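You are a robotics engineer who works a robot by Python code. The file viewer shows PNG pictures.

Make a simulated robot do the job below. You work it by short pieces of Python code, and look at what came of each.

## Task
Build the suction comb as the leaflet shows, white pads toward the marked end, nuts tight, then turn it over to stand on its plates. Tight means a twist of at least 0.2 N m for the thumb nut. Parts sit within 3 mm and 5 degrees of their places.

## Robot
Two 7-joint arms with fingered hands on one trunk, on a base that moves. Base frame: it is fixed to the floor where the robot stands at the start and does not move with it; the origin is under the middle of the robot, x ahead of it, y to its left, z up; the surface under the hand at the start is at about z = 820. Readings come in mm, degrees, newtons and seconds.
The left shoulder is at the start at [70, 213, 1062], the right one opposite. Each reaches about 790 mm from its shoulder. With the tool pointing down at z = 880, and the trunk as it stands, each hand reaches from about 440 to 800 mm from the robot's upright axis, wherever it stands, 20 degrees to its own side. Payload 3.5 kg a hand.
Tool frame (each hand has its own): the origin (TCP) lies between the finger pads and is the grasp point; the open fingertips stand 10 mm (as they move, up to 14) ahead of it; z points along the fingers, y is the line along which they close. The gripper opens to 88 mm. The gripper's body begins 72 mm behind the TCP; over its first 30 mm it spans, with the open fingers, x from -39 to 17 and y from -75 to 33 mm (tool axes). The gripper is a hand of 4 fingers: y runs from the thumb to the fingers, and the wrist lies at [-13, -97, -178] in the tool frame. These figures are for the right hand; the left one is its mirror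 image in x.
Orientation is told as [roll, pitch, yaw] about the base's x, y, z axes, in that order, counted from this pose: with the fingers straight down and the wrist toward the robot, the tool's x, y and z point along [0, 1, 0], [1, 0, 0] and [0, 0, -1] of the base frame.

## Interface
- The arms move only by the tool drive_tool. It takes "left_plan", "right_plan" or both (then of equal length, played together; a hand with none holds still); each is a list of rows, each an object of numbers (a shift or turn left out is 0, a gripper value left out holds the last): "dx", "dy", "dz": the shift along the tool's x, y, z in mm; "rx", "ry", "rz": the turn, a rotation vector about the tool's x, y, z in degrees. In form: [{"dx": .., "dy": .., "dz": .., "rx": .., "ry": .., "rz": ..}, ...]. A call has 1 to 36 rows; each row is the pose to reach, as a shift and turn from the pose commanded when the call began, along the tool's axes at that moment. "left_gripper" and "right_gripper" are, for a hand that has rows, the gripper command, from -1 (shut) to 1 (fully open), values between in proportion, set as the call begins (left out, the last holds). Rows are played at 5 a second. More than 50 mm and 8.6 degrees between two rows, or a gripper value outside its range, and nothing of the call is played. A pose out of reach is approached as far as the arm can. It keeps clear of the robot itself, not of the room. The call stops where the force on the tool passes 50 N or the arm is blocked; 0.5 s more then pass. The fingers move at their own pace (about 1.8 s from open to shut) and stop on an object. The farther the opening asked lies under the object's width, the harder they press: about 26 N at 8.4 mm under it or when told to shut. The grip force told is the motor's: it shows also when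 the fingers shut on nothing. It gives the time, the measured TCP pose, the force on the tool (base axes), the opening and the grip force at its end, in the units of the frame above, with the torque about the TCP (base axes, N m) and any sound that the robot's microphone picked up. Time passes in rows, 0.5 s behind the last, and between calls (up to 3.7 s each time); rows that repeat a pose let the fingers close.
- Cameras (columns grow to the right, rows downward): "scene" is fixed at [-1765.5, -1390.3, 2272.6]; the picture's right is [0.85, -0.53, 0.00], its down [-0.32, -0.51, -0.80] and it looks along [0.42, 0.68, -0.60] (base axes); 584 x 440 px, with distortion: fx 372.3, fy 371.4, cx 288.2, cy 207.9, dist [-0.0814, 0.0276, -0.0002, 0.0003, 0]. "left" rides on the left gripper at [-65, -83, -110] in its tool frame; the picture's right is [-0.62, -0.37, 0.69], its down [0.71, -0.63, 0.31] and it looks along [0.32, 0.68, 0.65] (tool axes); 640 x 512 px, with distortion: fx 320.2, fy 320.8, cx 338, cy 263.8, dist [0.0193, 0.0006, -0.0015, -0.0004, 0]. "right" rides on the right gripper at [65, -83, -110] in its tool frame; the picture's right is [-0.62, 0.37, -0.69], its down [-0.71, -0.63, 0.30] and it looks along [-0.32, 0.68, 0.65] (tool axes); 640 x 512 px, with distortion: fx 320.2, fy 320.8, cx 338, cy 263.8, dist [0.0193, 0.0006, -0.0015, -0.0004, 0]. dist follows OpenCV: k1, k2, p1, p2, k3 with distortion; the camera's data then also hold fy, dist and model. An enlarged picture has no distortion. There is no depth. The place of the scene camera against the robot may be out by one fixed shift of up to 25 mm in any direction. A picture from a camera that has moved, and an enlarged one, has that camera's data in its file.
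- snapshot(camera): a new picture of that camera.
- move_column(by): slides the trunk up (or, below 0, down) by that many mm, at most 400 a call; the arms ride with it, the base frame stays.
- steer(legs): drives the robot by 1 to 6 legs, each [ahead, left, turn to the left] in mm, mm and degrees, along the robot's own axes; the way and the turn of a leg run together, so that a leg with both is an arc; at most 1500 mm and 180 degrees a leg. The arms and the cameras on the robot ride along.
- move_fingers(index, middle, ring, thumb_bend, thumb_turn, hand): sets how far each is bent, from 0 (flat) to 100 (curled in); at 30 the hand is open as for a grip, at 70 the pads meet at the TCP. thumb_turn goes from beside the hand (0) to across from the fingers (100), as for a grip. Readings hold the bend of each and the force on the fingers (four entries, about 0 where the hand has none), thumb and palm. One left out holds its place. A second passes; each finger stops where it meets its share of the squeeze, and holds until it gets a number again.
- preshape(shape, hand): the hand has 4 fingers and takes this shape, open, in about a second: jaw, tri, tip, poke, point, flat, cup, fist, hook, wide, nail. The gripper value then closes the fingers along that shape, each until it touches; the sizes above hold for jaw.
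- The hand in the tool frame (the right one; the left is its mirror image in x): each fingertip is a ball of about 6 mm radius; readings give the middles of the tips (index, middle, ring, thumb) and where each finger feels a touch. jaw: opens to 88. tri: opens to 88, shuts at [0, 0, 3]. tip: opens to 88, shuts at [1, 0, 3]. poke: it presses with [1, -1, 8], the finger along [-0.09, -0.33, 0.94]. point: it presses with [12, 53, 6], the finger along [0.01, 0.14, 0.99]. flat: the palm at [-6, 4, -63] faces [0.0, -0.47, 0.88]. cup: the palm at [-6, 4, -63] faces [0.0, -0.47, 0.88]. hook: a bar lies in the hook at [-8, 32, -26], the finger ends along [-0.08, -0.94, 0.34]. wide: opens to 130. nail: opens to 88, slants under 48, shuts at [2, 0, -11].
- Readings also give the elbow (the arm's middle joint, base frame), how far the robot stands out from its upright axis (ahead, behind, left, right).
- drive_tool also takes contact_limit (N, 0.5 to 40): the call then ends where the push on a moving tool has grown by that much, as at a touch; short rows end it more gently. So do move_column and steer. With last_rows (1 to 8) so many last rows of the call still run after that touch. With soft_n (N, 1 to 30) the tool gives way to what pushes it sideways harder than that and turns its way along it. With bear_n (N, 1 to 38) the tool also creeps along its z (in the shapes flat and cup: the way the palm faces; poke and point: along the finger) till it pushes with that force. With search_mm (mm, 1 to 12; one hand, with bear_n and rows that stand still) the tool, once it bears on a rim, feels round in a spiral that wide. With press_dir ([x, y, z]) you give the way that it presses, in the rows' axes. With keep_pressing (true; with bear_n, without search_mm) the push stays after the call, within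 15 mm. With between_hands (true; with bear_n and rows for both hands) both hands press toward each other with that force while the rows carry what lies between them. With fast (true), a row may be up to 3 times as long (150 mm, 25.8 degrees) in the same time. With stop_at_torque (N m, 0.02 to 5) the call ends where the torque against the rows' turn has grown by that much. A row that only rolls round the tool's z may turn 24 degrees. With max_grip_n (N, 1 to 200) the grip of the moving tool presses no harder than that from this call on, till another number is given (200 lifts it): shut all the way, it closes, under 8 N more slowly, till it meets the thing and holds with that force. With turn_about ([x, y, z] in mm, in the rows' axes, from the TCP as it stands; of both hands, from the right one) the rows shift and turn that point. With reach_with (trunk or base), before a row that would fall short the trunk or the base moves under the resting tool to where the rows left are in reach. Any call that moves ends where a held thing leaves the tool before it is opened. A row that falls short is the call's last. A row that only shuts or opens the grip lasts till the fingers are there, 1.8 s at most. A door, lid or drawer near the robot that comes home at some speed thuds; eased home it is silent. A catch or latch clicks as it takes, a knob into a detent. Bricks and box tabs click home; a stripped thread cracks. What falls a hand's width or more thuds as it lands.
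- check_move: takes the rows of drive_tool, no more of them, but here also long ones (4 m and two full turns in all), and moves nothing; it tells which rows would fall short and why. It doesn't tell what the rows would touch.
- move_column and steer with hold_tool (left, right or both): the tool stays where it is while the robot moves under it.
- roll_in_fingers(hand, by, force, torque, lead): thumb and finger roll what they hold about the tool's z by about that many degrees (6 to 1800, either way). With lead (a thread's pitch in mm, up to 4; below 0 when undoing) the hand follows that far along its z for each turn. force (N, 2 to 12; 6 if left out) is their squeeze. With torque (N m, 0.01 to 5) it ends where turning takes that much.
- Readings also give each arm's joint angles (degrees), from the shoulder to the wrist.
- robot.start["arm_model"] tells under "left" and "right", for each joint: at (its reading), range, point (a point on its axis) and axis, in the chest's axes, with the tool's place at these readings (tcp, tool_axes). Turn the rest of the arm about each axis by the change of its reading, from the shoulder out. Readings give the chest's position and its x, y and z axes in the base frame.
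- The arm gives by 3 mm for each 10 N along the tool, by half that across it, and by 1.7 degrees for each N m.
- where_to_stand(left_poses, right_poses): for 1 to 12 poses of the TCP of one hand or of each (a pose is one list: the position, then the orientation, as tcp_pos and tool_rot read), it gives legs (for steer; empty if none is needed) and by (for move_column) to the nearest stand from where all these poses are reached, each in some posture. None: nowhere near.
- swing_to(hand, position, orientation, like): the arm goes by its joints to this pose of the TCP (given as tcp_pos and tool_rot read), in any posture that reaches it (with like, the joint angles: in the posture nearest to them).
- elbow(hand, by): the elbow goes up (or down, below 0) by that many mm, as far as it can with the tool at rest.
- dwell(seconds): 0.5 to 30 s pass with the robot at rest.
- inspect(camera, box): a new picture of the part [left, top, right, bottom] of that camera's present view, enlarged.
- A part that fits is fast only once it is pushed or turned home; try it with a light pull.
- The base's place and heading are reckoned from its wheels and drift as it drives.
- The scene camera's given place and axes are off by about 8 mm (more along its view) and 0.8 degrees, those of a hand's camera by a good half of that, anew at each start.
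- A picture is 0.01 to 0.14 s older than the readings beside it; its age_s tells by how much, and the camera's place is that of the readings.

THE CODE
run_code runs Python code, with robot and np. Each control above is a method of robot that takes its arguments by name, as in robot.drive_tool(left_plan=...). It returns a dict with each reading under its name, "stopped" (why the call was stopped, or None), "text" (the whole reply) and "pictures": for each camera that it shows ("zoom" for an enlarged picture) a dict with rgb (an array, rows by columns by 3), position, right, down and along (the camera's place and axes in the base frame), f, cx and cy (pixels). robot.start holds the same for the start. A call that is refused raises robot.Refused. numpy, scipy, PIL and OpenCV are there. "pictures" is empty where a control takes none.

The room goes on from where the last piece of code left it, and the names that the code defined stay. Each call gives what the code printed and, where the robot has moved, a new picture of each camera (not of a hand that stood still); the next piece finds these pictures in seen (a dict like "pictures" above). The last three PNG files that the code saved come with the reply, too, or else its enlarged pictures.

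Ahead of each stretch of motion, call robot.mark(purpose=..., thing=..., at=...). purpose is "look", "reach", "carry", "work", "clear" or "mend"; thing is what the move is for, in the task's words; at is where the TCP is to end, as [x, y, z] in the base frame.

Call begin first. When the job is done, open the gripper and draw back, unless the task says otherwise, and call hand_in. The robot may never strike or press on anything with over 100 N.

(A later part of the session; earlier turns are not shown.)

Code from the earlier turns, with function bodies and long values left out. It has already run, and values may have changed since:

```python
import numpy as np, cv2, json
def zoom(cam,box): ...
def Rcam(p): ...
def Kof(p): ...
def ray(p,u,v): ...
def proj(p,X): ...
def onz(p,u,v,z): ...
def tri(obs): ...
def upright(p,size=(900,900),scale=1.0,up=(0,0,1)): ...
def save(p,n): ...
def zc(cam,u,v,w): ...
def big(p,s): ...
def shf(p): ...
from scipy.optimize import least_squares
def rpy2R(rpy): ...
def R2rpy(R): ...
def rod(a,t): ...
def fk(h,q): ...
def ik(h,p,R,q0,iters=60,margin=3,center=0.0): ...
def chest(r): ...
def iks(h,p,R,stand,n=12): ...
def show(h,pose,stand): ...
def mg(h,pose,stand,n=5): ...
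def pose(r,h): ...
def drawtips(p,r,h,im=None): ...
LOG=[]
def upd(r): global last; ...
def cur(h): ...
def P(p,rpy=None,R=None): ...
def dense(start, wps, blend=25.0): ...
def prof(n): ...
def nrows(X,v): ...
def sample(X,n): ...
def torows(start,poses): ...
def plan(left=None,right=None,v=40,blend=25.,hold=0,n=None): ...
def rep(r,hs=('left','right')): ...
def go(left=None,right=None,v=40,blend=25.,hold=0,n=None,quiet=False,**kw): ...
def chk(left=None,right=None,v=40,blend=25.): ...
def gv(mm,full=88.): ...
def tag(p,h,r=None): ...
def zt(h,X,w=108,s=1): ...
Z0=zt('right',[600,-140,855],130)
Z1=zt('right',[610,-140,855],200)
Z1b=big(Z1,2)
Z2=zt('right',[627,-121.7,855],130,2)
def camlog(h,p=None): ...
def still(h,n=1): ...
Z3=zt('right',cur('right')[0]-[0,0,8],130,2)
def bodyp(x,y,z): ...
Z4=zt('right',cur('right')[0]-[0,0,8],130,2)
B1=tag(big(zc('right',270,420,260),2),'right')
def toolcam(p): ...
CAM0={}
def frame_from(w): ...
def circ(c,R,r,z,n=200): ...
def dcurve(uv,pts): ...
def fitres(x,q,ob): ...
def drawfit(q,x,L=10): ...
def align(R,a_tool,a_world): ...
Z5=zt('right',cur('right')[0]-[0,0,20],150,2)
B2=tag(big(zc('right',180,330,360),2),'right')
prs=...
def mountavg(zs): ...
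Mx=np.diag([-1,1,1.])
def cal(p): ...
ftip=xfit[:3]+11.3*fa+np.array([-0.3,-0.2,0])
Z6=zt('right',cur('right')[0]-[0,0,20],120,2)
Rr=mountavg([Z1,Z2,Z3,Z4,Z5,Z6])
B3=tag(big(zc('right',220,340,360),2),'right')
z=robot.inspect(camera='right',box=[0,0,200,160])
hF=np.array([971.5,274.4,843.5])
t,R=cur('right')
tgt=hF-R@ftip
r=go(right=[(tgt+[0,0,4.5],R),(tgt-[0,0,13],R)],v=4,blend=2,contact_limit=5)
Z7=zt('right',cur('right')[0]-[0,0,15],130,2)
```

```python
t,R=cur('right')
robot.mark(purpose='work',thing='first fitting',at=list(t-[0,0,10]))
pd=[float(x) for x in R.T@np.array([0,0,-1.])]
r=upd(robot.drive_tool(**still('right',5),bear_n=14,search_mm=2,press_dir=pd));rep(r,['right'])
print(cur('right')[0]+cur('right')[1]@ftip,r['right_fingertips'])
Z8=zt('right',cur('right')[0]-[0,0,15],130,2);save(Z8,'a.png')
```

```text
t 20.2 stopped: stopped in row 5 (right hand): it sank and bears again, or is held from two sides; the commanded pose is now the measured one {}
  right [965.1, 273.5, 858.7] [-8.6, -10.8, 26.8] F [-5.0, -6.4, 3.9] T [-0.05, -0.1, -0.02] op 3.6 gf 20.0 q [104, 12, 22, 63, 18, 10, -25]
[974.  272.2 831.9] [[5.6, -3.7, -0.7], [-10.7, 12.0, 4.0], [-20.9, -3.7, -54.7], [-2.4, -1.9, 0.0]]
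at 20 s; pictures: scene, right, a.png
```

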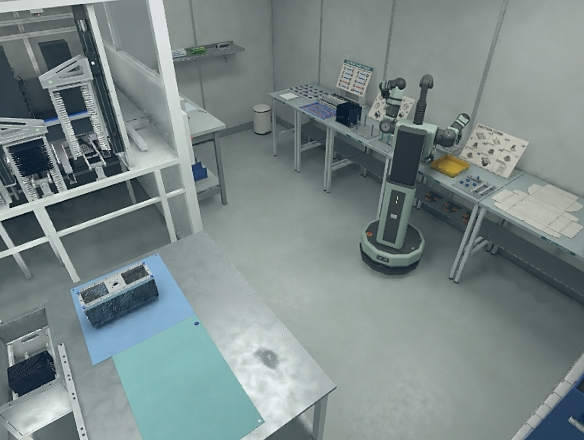

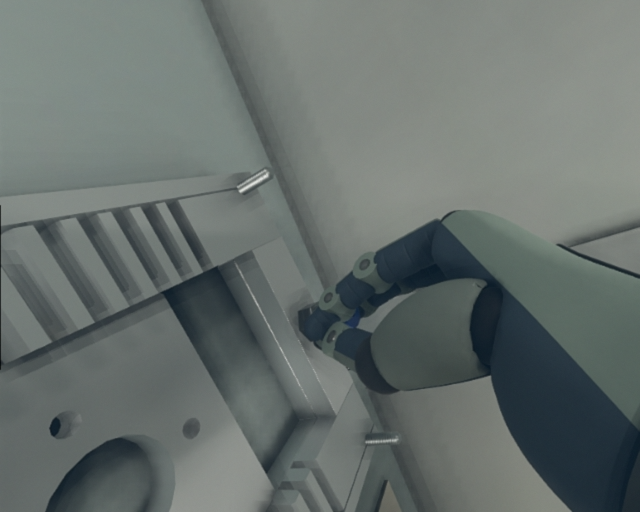

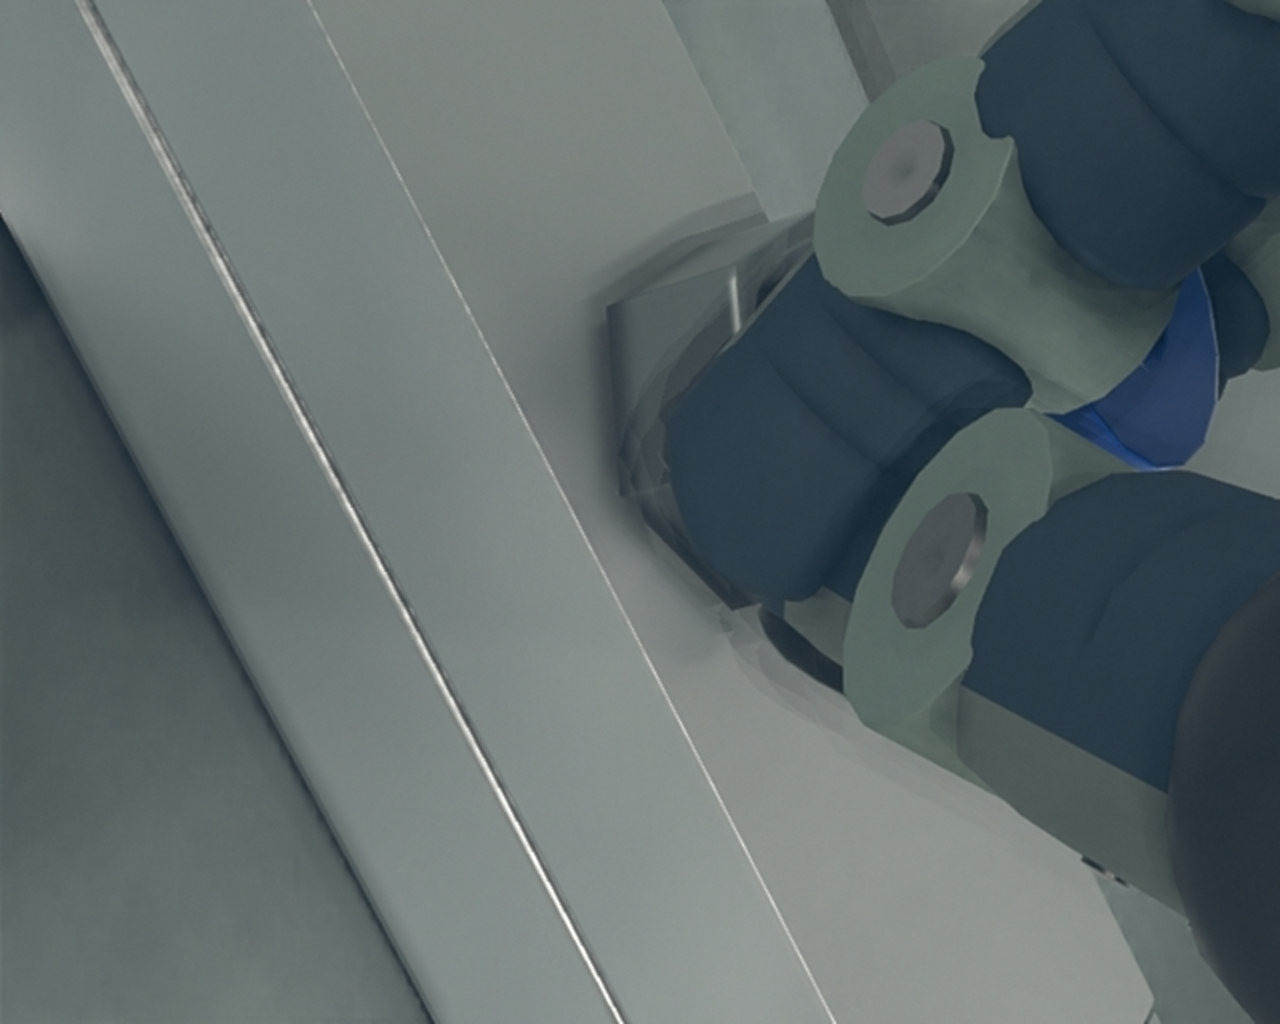

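```python
print([l for l in LOG[-1]['text'].split('\n') if not l.startswith(('left','right_'))])
robot.mark(purpose='mend',thing='first fitting',at=[971,274,863])
t,R=cur('right')
r=upd(robot.drive_tool(**still('right'),right_gripper=gv(34),max_grip_n=200));rep(r,['right'])
r=go(right=[P([970.5,274.0,863],[0,0,25])],v=20)
Z9=zt('right',[971,274,856],130,2)
xf=np.r_[0,0,0,np.pi,0,0];xf[:3]=[971.3,274,843.5]
save(drawfit(cal(Z9),xf),'a.png')
```

```text
['time_s: 20.2', "right joints allow a turn about the tool's z of: [40.0, -60.0]", 'the right tool went since the first touch: [0.3, -2.6, -2.2]', 'trunk travel left (down, up): [-725.0, 115.0]', 'robot x, y, heading: [225.7, 160.9, 27.9]', 'stands out: [749.0, 265.0, 388.0, 332.0]', 'chest position: [223.6, 161.5, 1161.7]', 'chest axes: [[0.8851, 0.4654, -0.0018], [-0.4654, 0.8851, -0.0002], [0.0015, 0.001, 1.0]]', 'heard: snap', 'stopped in row 5 (right hand): it sank and bears again, or is held from two sides; the commanded pose is now the measured one']
t 22.1 stopped: None {}
  right [962.7, 271.8, 854.4] [-8.7, -10.5, 27.0] F [-5.8, -3.4, -0.8] T [-0.02, -0.13, 0.01] op 40.4 gf 0.1 q [104, 12, 22, 64, 18, 10, -25]
t 24.2 stopped: None {}
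  right [972.8, 277.0, 865.0] [0.8, -0.3, 24.9] F [-5.1, -2.8, 2.7] T [0.03, -0.14, -0.07] op 34.5 gf 0.2 q [100, 13, 24, 46, 18, -14, -24]
at 24 s; pictures: scene, right, a.png
```

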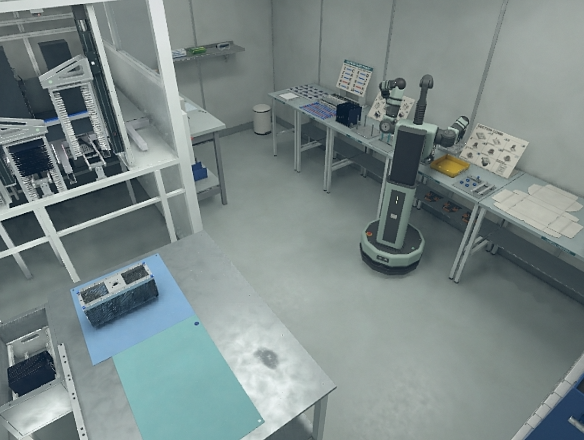

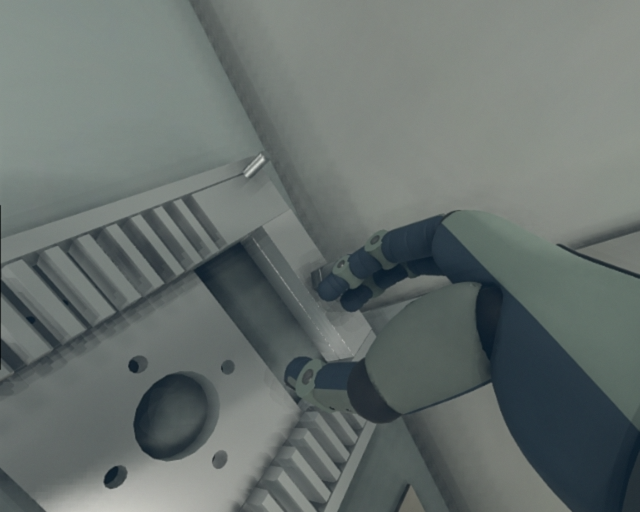

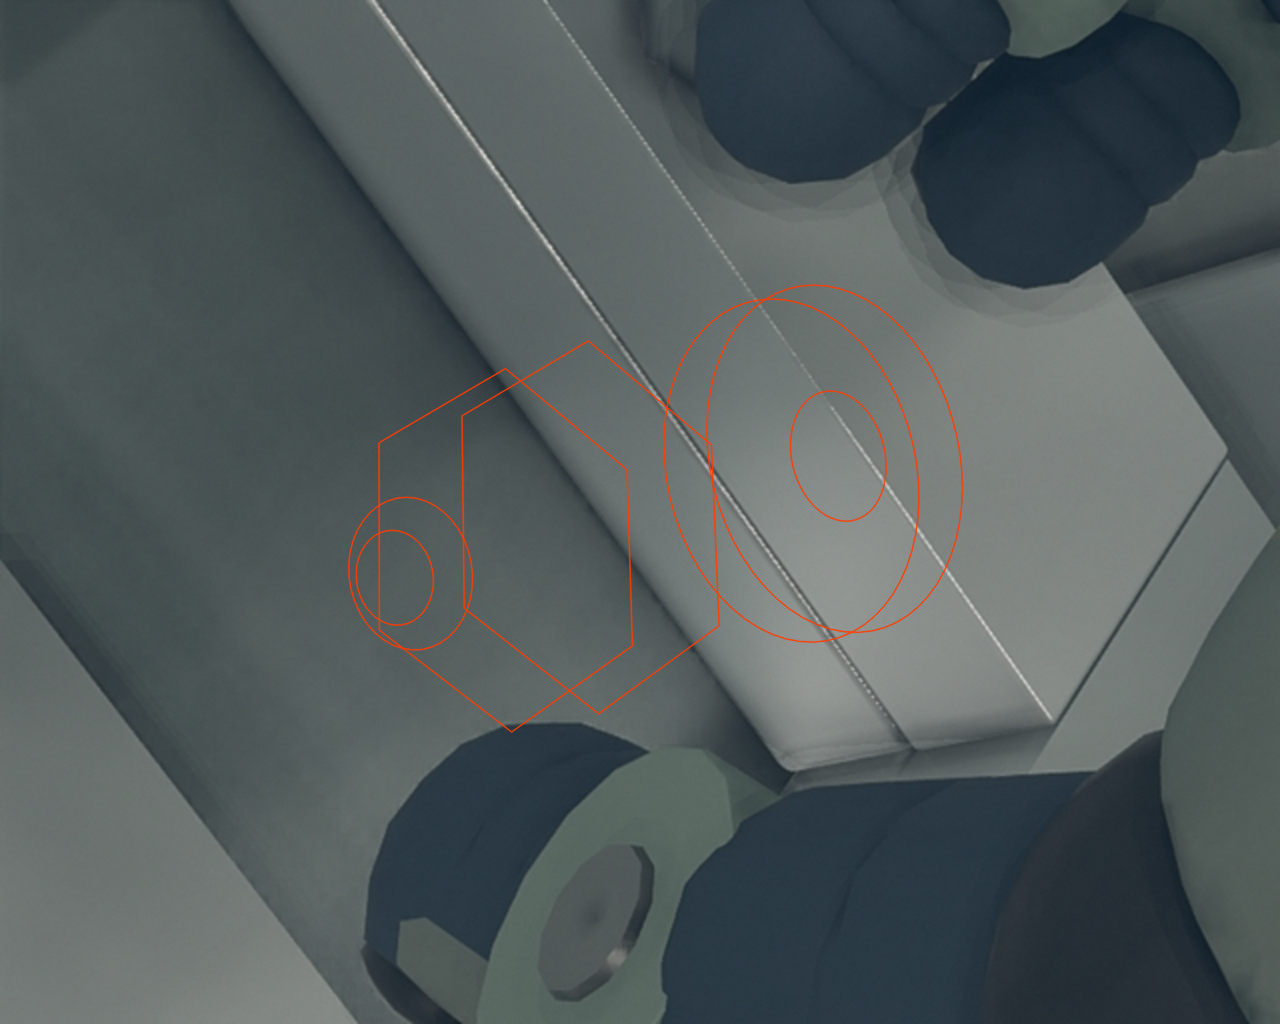

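```python
def rep(r,hs=('left','right')):
    print('t',r['time_s'],'stopped:',r['stopped'],'HEARD '+str(r['heard']) if 'heard' in r else '')
    for h in hs:
        print(' ',h,r[h+'_tcp_pos'],r[h+'_tool_rot'],'F',r[h+'_wrist_force'],'T',r[h+'_torque'],'op',r[h+'_opening'],'gf',r[h+'_finger_force'],'q',np.round(r[h+'_joint angles']).astype(int).tolist())
    known=('time_s','left_','right_','trunk travel','robot x','stands out','chest ','heard','stopped in')
    extra=[l for l in r['text'].split('\n') if l.strip() and not l.startswith(known) and 'joints allow' not in l]
    if extra: print('  >>',extra)
print([l.get('heard') for l in LOG])
t,R=cur('right')
robot.mark(purpose='clear',thing='first fitting',at=[860,200,990])
r=go(right=[(t+[-6,-3,25],R),P([860,200,990],[0,0,35])],v=30,blend=10)
B4=tag(big(zc('right',200,300,400),2),'right');save(B4,'a.png')
```

```text
[None, None, None, None, None, None, None, None, None, None, 'snap', None, None]
t 26.7 stopped: None 
  right [861.2, 201.2, 991.5] [-0.2, 0.2, 35.0] F [-0.1, 0.0, -0.7] T [0.03, -0.02, 0.01] op 34.7 gf 0.2 q [139, 31, 20, 99, 22, -4, -33]
at 27 s; pictures: scene, right, a.png
```

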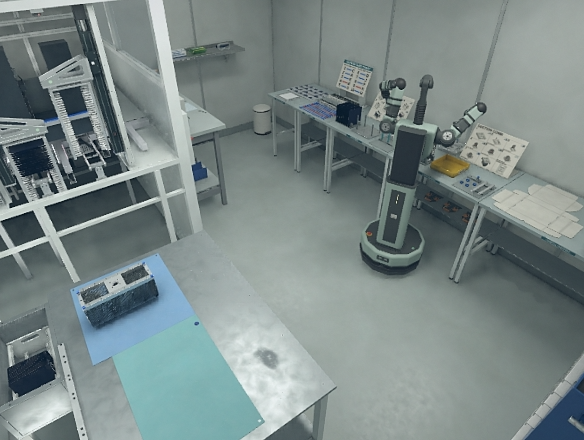

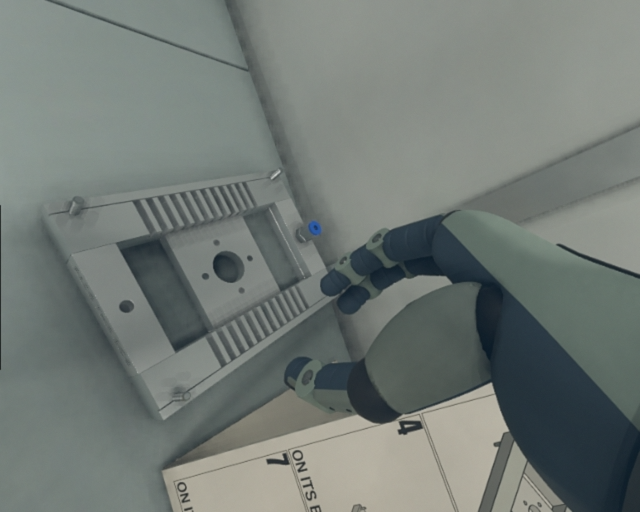

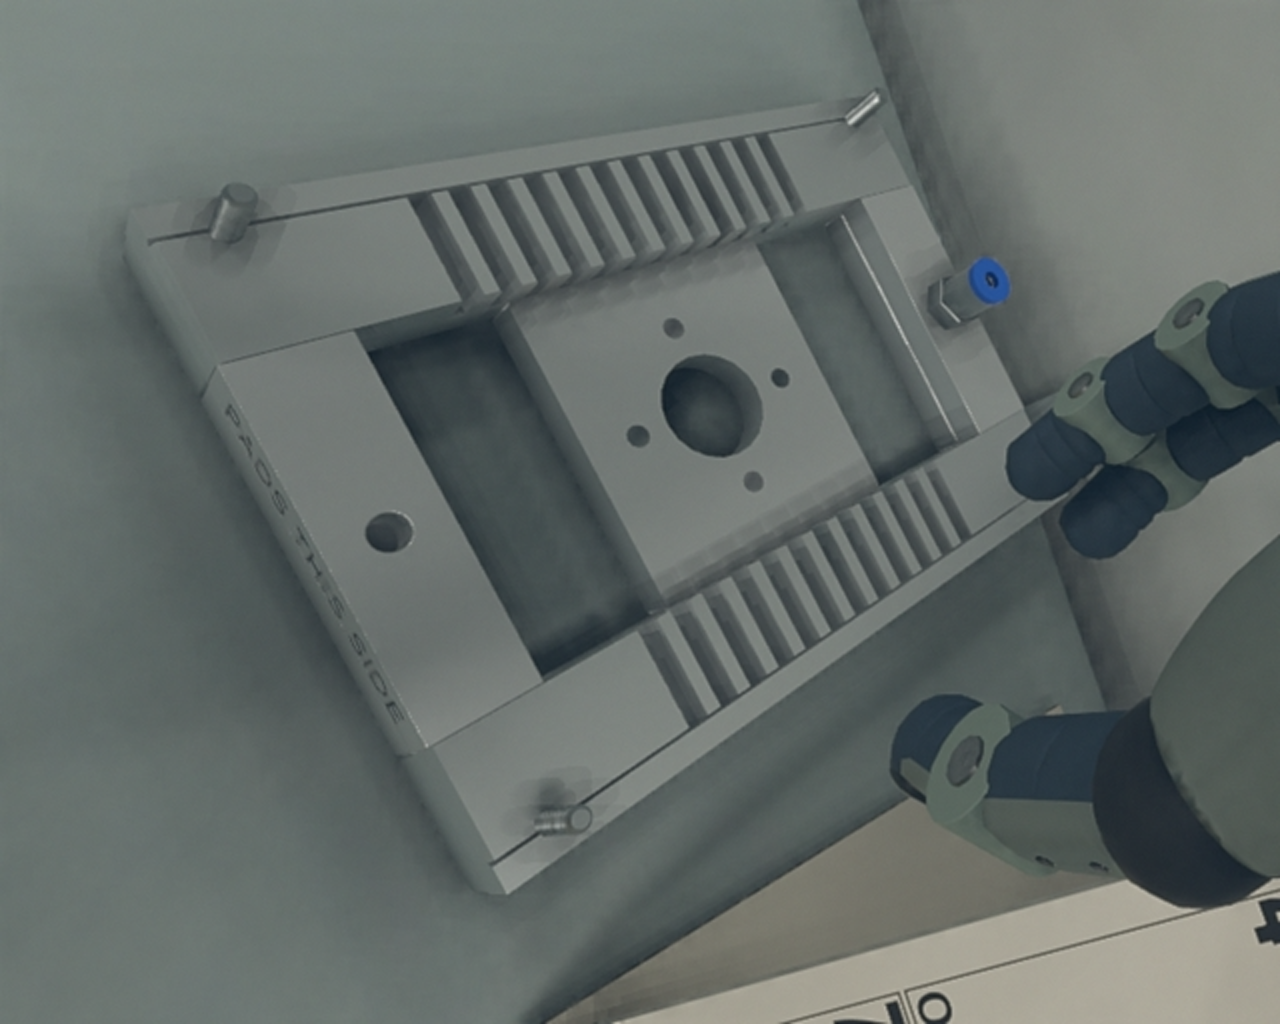

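```python
B4a=tag(big(zc('right',185,225,215),2),'right');B4b=tag(big(zc('right',240,335,180),2),'right')
c=cal(B4)
ft={'holeN':(389,532),'sNLo':(221,365),'sNLi':(355,331),'sNRo':(428,747),'sNRi':(543,680),'sFLi':(860,200),'sFLo':(908,186),'sFRi':(979,433),'sFRo':(1024,410),'s1Lin':(457,303),'s1Lout':(409,199),'s1Rin':(638,631),'s1Rout':(690,725),'s12Lin':(803,210),'s12Lout':(770,134),'s12Rin':(935,468),'s12Rout':(972,535)}
W={k:onz(c,*v,843) for k,v in ft.items()}
for k in W:print(k,W[k])
print('leaf corner',onz(cal(tag(seen['right'],'right')),163,470,820))
def ortho(p,c,yaw,z,half=(120,100),ppm=5):
    a=np.radians(yaw);ex=np.array([np.cos(a),np.sin(a),0]);ey=np.array([-np.sin(a),np.cos(a),0])
    U,V=np.meshgrid(np.arange(2*half[0]*ppm),np.arange(2*half[1]*ppm))
    X=np.array([c[0],c[1],z])+(U[...,None]/ppm-half[0])*ex+(half[1]-V[...,None]/ppm)*ey
    C=(X-p['position'])@Rcam(p)
    return cv2.remap(p['rgb'],np.float32(p['f']*C[...,0]/C[...,2]+p['cx']),np.float32(p['f']*C[...,1]/C[...,2]+p['cy']),cv2.INTER_CUBIC)
cen=np.mean([W[k] for k in('sNLo','sNLi','sNRo','sNRi','sFLi','sFLo','sFRi','sFRo')],0);d=W['sFLo']+W['sFRo']-W['sNLo']-W['sNRo'];yaw=np.degrees(np.arctan2(d[1],d[0]));print(cen,yaw)
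save(ortho(c,cen,yaw,843),'a.png');save(ortho(cal(B4a),cen,yaw,843,(60,90),8)[:500],'b.png')
```

```text
holeN [824.3 250.5 843. ]
sNLo [801.5 291.1 843. ]
sNLi [826.2 297.  843. ]
sNRo [822.8 203.6 843. ]
sNRi [847.8 210.1 843. ]
sFLi [980.4 335.1 843. ]
sFLo [1003.9  341.4  843. ]
sFRi [1002.8  248.4  843. ]
sFRo [1027.8  253.8  843. ]
s1Lin [848.3 302.9 843. ]
s1Lout [843.2 329.9 843. ]
s1Rin [871.7 214.9 843. ]
s1Rout [878.6 188.9 843. ]
s12Lin [956.  330.6 843. ]
s12Lout [951.5 357.  843. ]
s12Rin [979.2 239.6 843. ]
s12Rout [986.5 215.2 843. ]
leaf corner [831.1 133.4 820. ]
[914.1 272.6 843. ] 13.85405976601388
at 27 s; pictures: a.png, b.png
```

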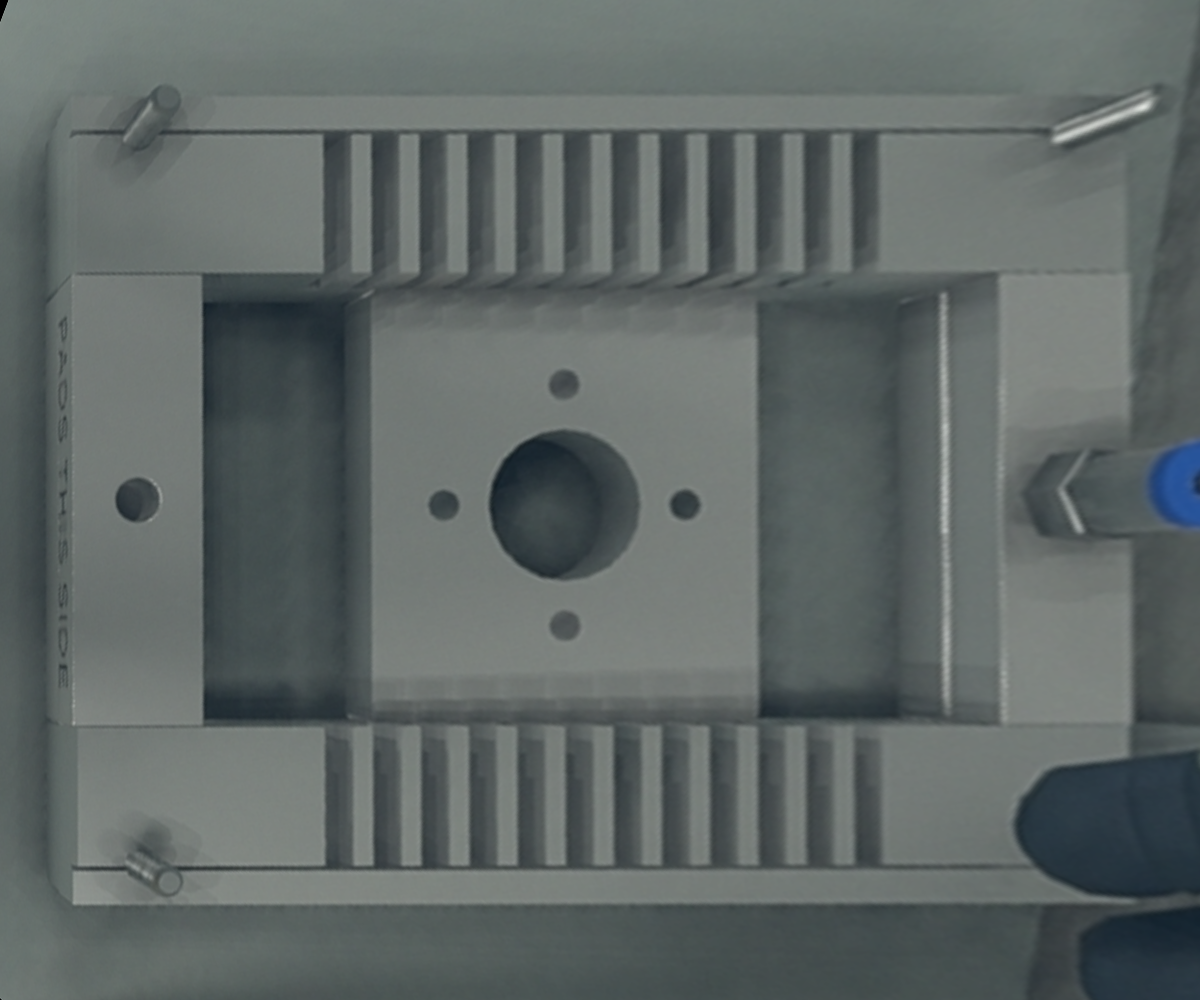

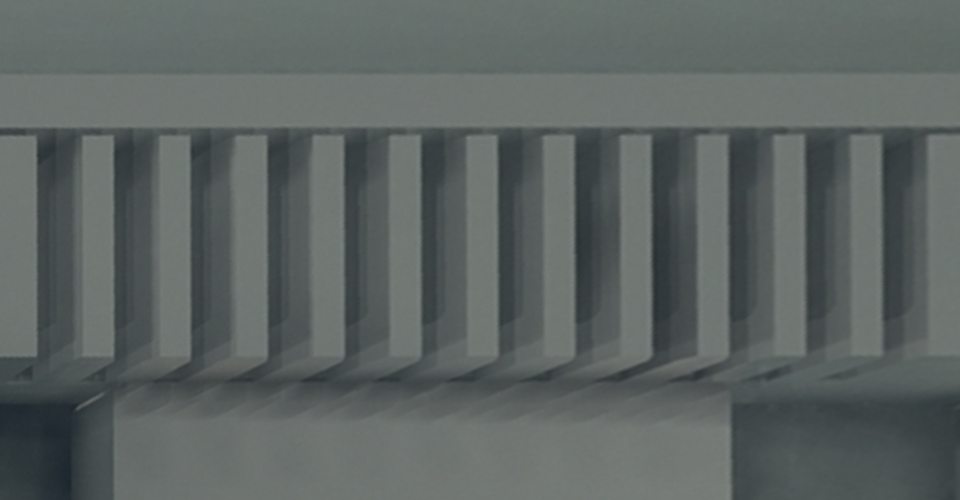

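```python
Sr=robot.start['pictures']['right']
print('tray FR',tri([(Sr,251,243),(cal(tag(dict(Z1,rgb=None,f=320.2,fy=320.8,cx=338,cy=263.8,dist=Sr['dist']),'right',LOG[1])),296,171)]))
print('tray',[onz(Sr,*uv,862) for uv in [(92,104),(251,243),(115,424)]])
print('fit2',onz(Z0,489,221,862),onz(Z1b,990,670,862))
robot.mark(purpose='reach',thing='second fitting',at=[631,-171,855])
w=[P([700,0,990],[0,0,45]),P([631,-171,905],[0,0,55])]
chk(right=w)
```

```text
tray FR (array([729.4, -20.4, 865.5]), [1.1229479020316941, 1.1229479020315116])
tray [array([708.7, 183.2, 862. ]), array([730.8, -20.2, 862. ]), array([509.4, -41. , 862. ])]
fit2 [ 629.7 -171.5  862. ] [ 629.8 -173.   862. ]
rows 15
every row is in reach
right fingertips at the last pose, as now bent (base frame): [[638.0, -148.0, 900.0], [650.0, -155.0, 901.0], [644.0, -188.0, 950.0], [617.0, -190.0, 902.0]]
at 27 s; pictures: scene
```

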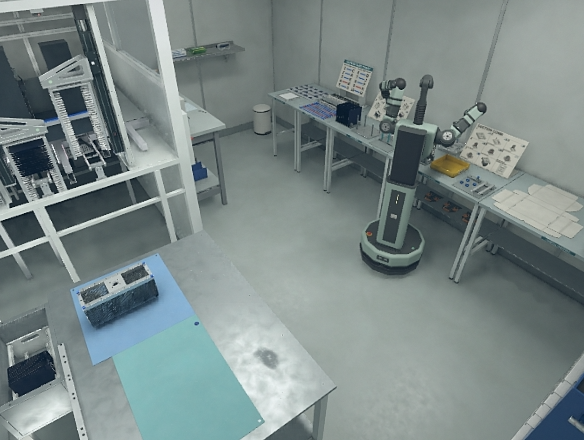

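```python
r=go(right=w,v=42,blend=50)
Y1=zt('right',[630,-172,850],170,2);save(Y1,'a.png')
print(Y1['position'],cal(Y1)['position'])
```

```text
t 30.6 stopped: None 
  right [630.6, -170.3, 904.9] [0.2, -0.1, 54.7] F [0.5, -0.8, -0.8] T [-0.08, -0.04, -0.01] op 34.7 gf 0.0 q [152, 45, -86, 118, -64, -21, -96]
[ 529.9 -200.1 1015.2] [ 529.8 -200.9 1015. ]
at 31 s; pictures: scene, right, a.png
```

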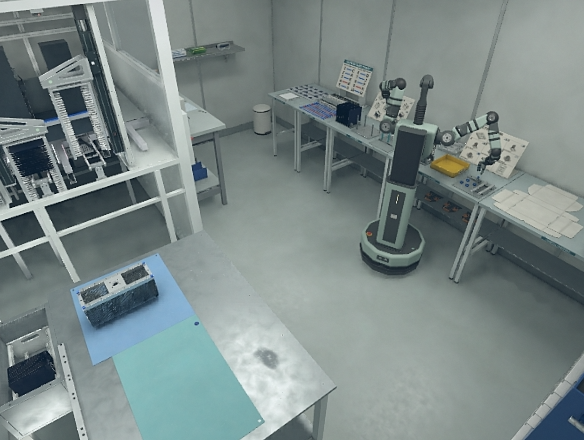

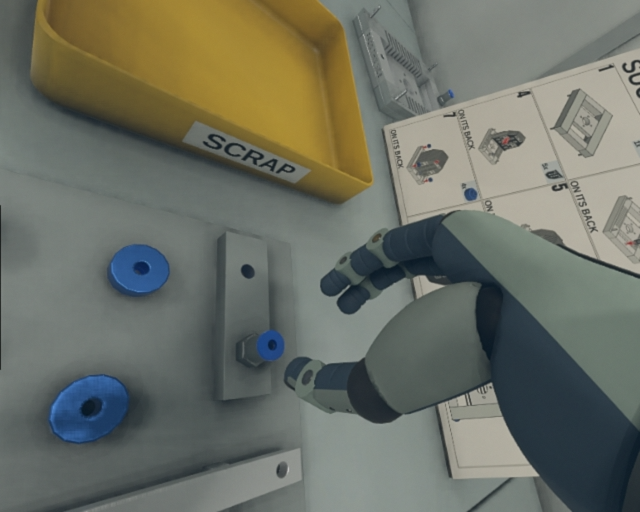

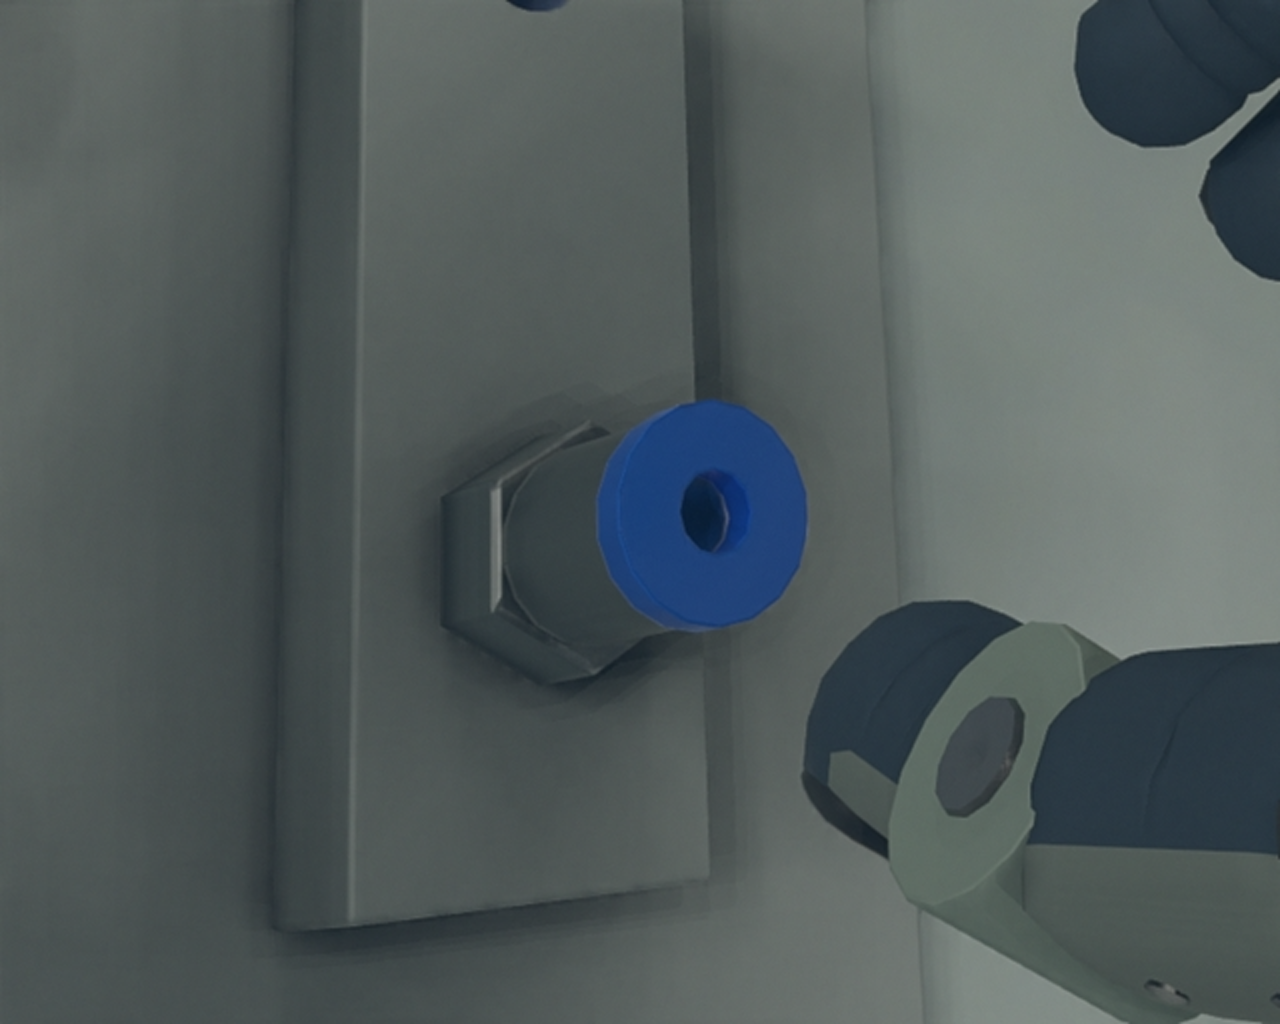

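```python
f2=onz(cal(Y1),715,512,862);print(f2,np.linalg.norm(onz(cal(Y1),715,401,862)-onz(cal(Y1),715,627,862)))
R=rpy2R([0,0,55]);tg=np.r_[f2[:2],854.8]-R@np.array([-0.5,0,0])
r=go(right=[(tg,R)],v=20,right_gripper=gv(28))
Y2=zt('right',f2-[0,0,8],130,2);print(onz(cal(Y2),*proj(cal(Y2),f2),862))
im=drawfit(cal(Y2),np.r_[f2[:2],836.8,np.pi,0,0]);save(im,'a.png')
```

```text
[ 629.3 -174.1  862. ] 16.029222707893318
t 31.7 stopped: None 
  right [627.3, -175.8, 853.6] [-0.3, -0.1, 55.3] F [0.2, 0.2, -0.2] T [0.01, 0.0, 0.03] op 27.6 gf 0.1 q [149, 54, -80, 114, -60, -17, -100]
[ 629.3 -174.1  862. ]
at 32 s; pictures: scene, right, a.png
```

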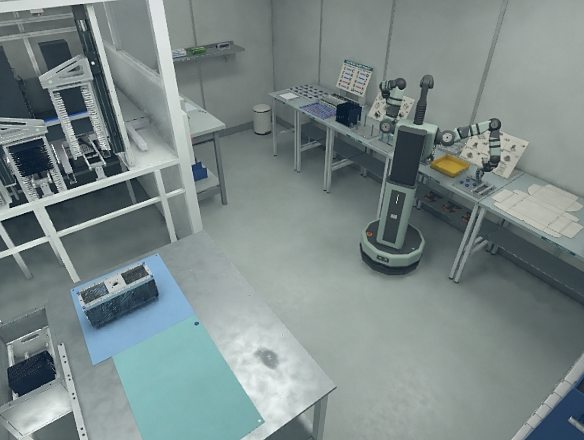

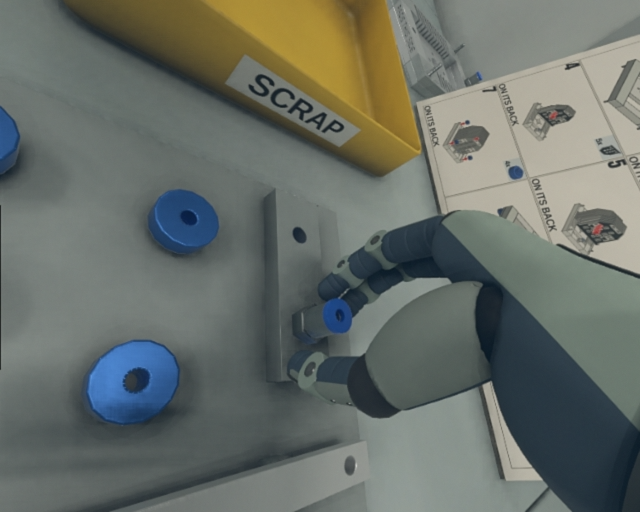

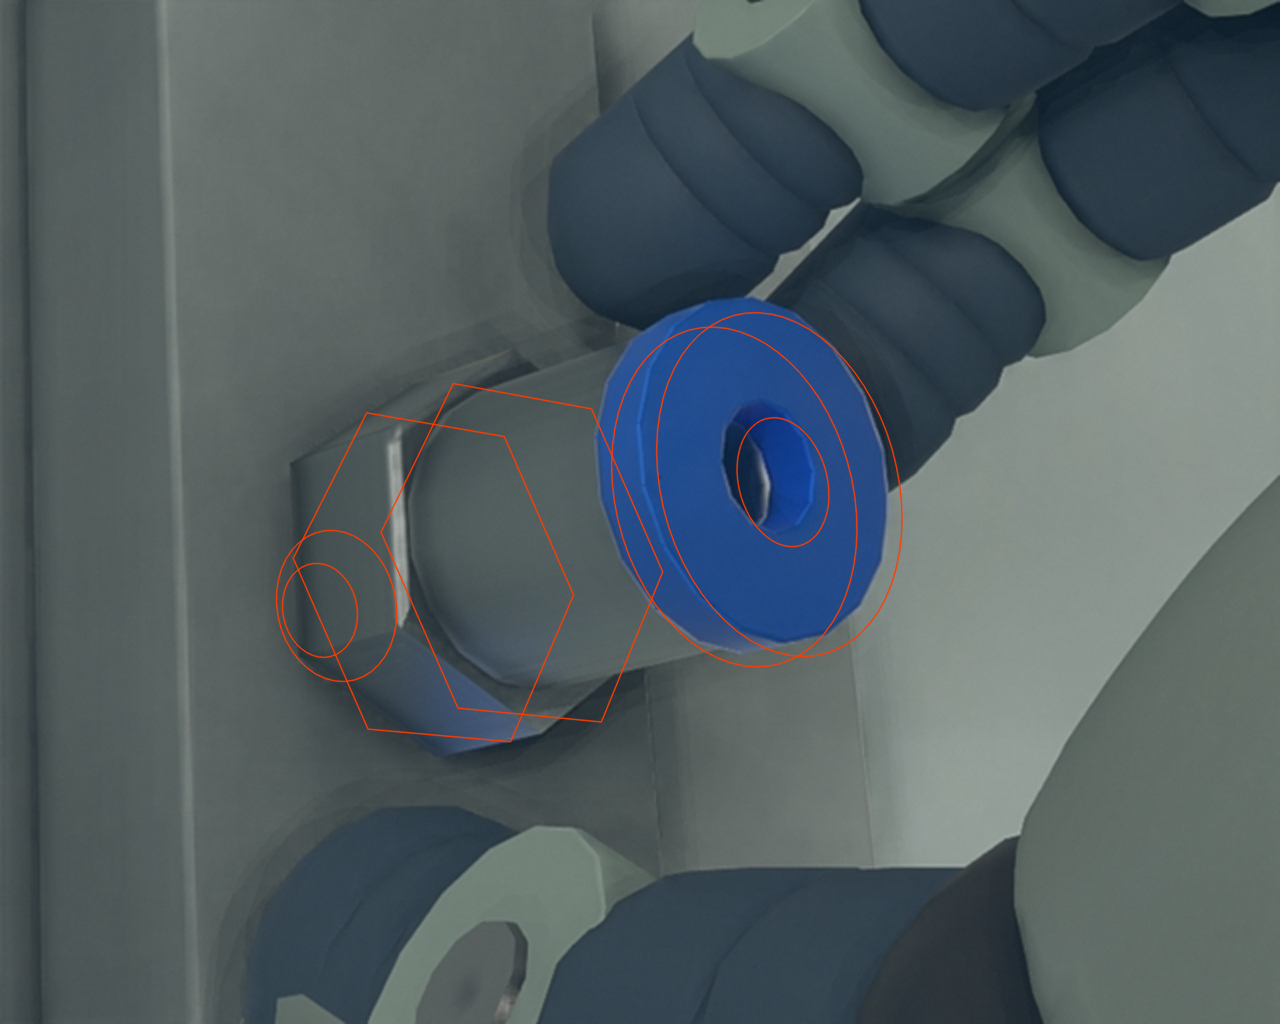

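```python
def comp(a,b): return (a[0]+a[1]@b[0],a[1]@b[1])
def inv(a): return (-a[1].T@a[0],a[1].T)
tg_list=[P([970.5,274.0,863],[0,0,25]),P([860,200,990],[0,0,35]),P([631,-171,905],[0,0,55]),(tg,rpy2R([0,0,55]))]
cmd=pose(LOG[10],'right')
for i,T in zip(range(11,15),tg_list):
    cmd=comp(cmd,comp(inv(pose(LOG[i],'right')),T));m=pose(LOG[i+1],'right')
    print(cmd[0],R2rpy(cmd[1]),'meas',m[0],R2rpy(m[1]),'e',m[0]-cmd[0])
print([l['left_tcp_pos'] for l in LOG[6:]])
print([l['chest position'] for l in LOG[6:]])
f2b=onz(cal(Y2),768,465,862);print(f2b,inv(cur('right'))[1]@(f2b-cur('right')[0]))
```

```text
[972.9 275.6 867.3] [ 0.1 -0.3 24.8] meas [972.8 277.  865. ] [ 0.8 -0.3 24.9] e [-0.1  1.4 -2.3]
[859.3 200.2 992.6] [-0.7  0.1 34.9] meas [861.2 201.2 991.5] [-0.2  0.2 35. ] e [ 1.9  1.  -1.1]
[ 629.1 -172.2  907. ] [-0.5  0.1 54.9] meas [ 630.6 -170.3  904.9] [ 0.2 -0.1 54.7] e [ 1.5  1.9 -2.1]
[ 627.7 -176.2  857. ] [-0.7  0.2 55.2] meas [ 627.3 -175.8  853.6] [-0.3 -0.1 55.3] e [-0.4  0.4 -3.4]
[[467.8, 666.2, 1155.4], [468.1, 666.1, 1155.4], [468.3, 666.2, 1155.4], [468.3, 667.4, 1154.0], [467.7, 665.9, 1154.7], [468.0, 666.0, 1154.7], [467.2, 665.5, 1155.0], [468.2, 665.9, 1154.7], [467.9, 665.8, 1155.1], [467.8, 665.9, 1155.2]]
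[[224.7, 162.4, 1161.3], [225.2, 162.4, 1161.3], [225.2, 162.4, 1161.3], [226.6, 162.8, 1161.7], [223.6, 161.5, 1161.7], [225.8, 162.5, 1161.2], [224.3, 161.2, 1161.7], [226.2, 163.4, 1160.4], [223.3, 160.1, 1161.9], [223.3, 159.9, 1161.9]]
[ 628.3 -173.4  862. ] [ 0.5  2.5 -8.4]
at 32 s; pictures: none, as the robot has not moved
```

```python
r=upd(robot.drive_tool(right_plan=[dict(dx=0.8,dy=2.2,dz=-0.7)]*4,right_gripper=gv(6)));rep(r,['right']);print(r['right_fingertips'],r['right_finger forces'])
if r['right_finger_force']>4:
    robot.mark(purpose='carry',thing='second fitting',at=[824,250,860])
    t,R=cur('right')
    r=go(right=[(t+[0,0,28],R)],v=12);print(r['right_fingertips'],r['right_finger forces'])
Y3=zt('right',cur('right')[0]-[0,0,8],130,2);save(Y3,'a.png')
```

```text
t 32.9 stopped: None 
  right [628.2, -174.8, 855.2] [-0.3, -0.1, 55.3] F [0.1, 0.1, 0.3] T [-0.02, 0.01, -0.03] op 9.3 gf 10.2 q [149, 54, -80, 114, -60, -17, -99]
[[8.1, 10.5, 2.7], [-8.2, 8.2, 2.4], [-21.6, -6.5, -48.8], [-0.9, -8.7, 1.5]] [6.4, 4.9, 0.1, 0.1, 9.6, 0.1]
t 34.0 stopped: None 
  right [628.9, -173.4, 882.1] [-0.3, -0.1, 55.3] F [0.6, -0.1, -0.4] T [0.02, -0.06, -0.03] op 8.7 gf 5.6 q [150, 49, -83, 117, -62, -19, -98]
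[[8.1, 10.5, 2.7], [-8.0, 8.0, 2.7], [-20.7, -4.0, -53.8], [-0.4, -11.1, 2.4]] [3.7, 2.4, 0.0, 0.1, 4.8, 0.1]
at 34 s; pictures: scene, right, a.png
```

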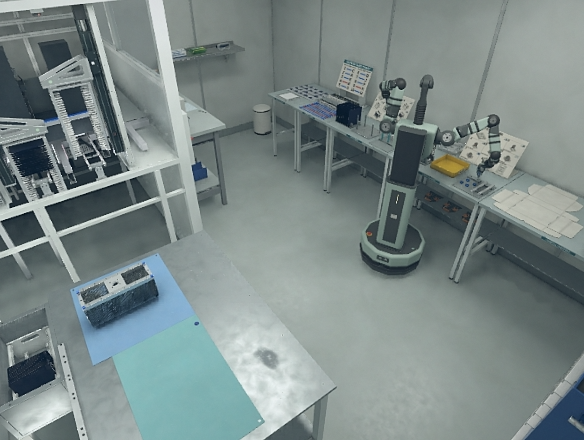

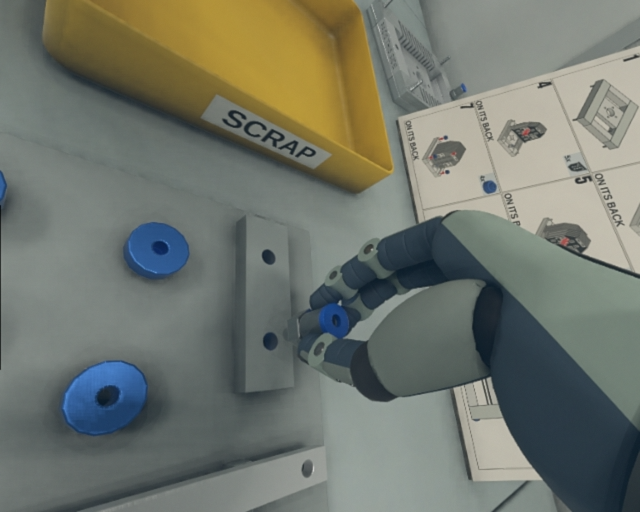

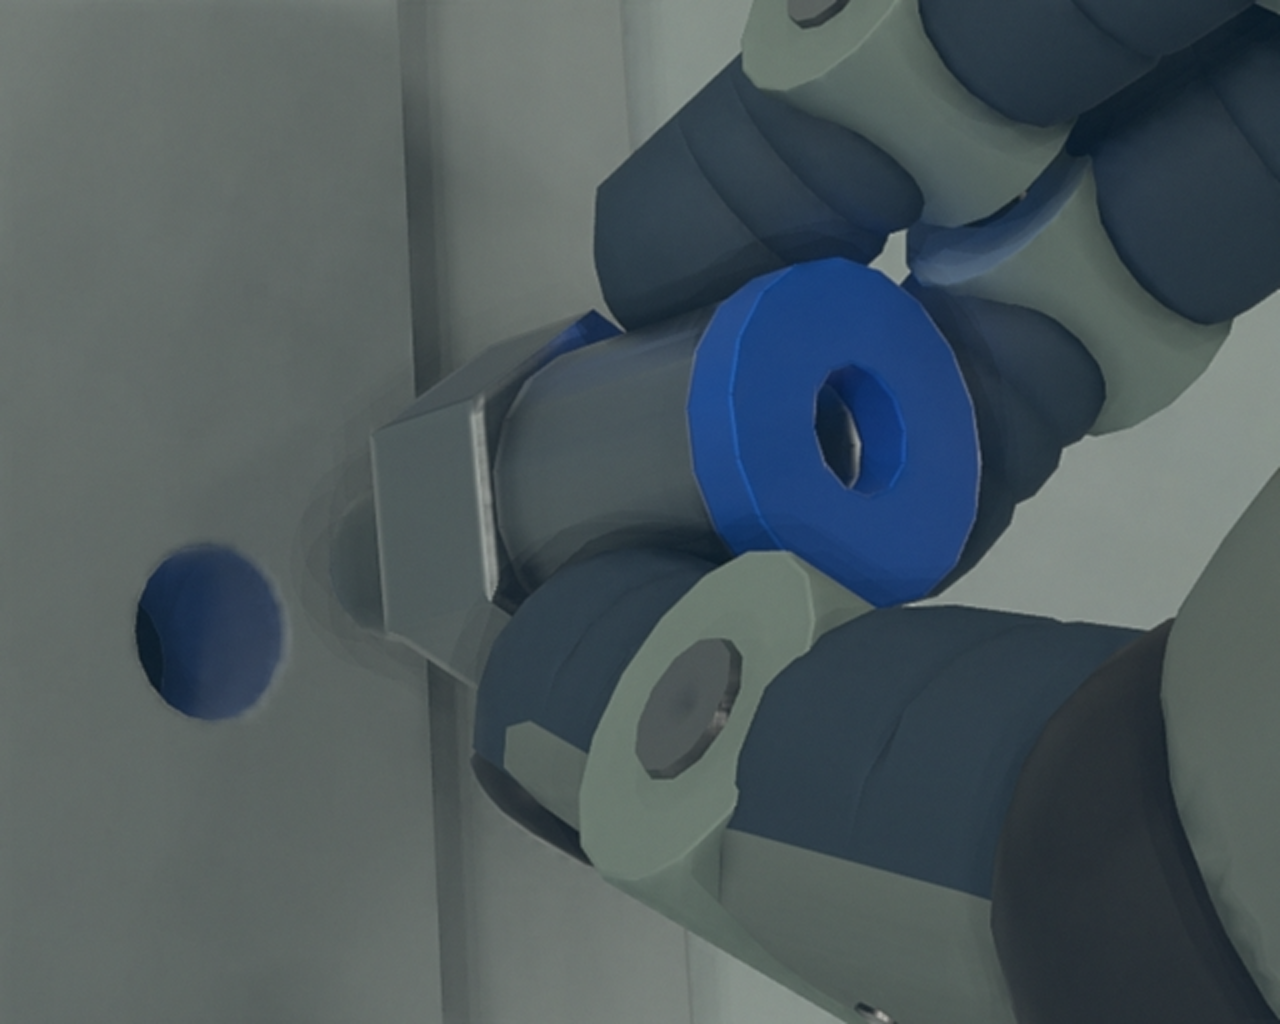

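```python
ob=dict(hex=[(1,0,(372,435)),(0,0,(385,630)),(1,-7,(477,400)),(0,-7,(492,598))],ring=[(733,400),(745,480),(750,310),(835,258),(915,297),(972,400),(980,480),(950,570)],ring2=[(688,410),(700,490),(705,330)],bore=[(815,420),(852,364),(906,440),(868,495)])
s=least_squares(fitres,[0,1,18,0,0,-1.4],args=(toolcam(Y3),ob));xf2=s.x;fa=frame_from(xf2[3:6])[:,2];print(xf2[:3],np.round(fa,3).tolist(),np.std(s.fun))
ftip=xf2[:3]+11.3*fa
Rf=align(rpy2R([0,0,35]),fa,np.array([0,0,-1.]));print(R2rpy(Rf))
hN=W['holeN'].copy();tgt=hN-Rf@ftip
t,R=cur('right')
w=[(t+[5,10,50],R),(np.array([790,190,935.]),Rf),(tgt+[0,0,16],Rf)]
if np.degrees(np.arccos(fa[2]))<8:
    r=go(right=w,v=40,blend=30);print(r['right_fingertips'])
    Y4=zt('right',cur('right')[0]-[0,0,20],150,2);save(drawfit(toolcam(Y4),xf2,11.3),'a.png')
```

```text
[ 0.4 -1.1 17.8] [0.005, -0.032, 0.999] 3.8890178176799433
[-0.3 -1.9 35. ]
t 38.4 stopped: None 
  right [826.7, 253.4, 888.2] [-0.1, -1.4, 34.9] F [-0.1, -0.4, 0.1] T [0.02, 0.0, -0.02] op 7.4 gf 6.9 q [126, -11, -16, 101, -20, 14, 1]
[[6.7, 11.0, 3.3], [-8.0, 8.0, 2.7], [-20.7, -4.0, -53.8], [0.5, -11.1, 3.3]]
at 38 s; pictures: scene, right, a.png
```

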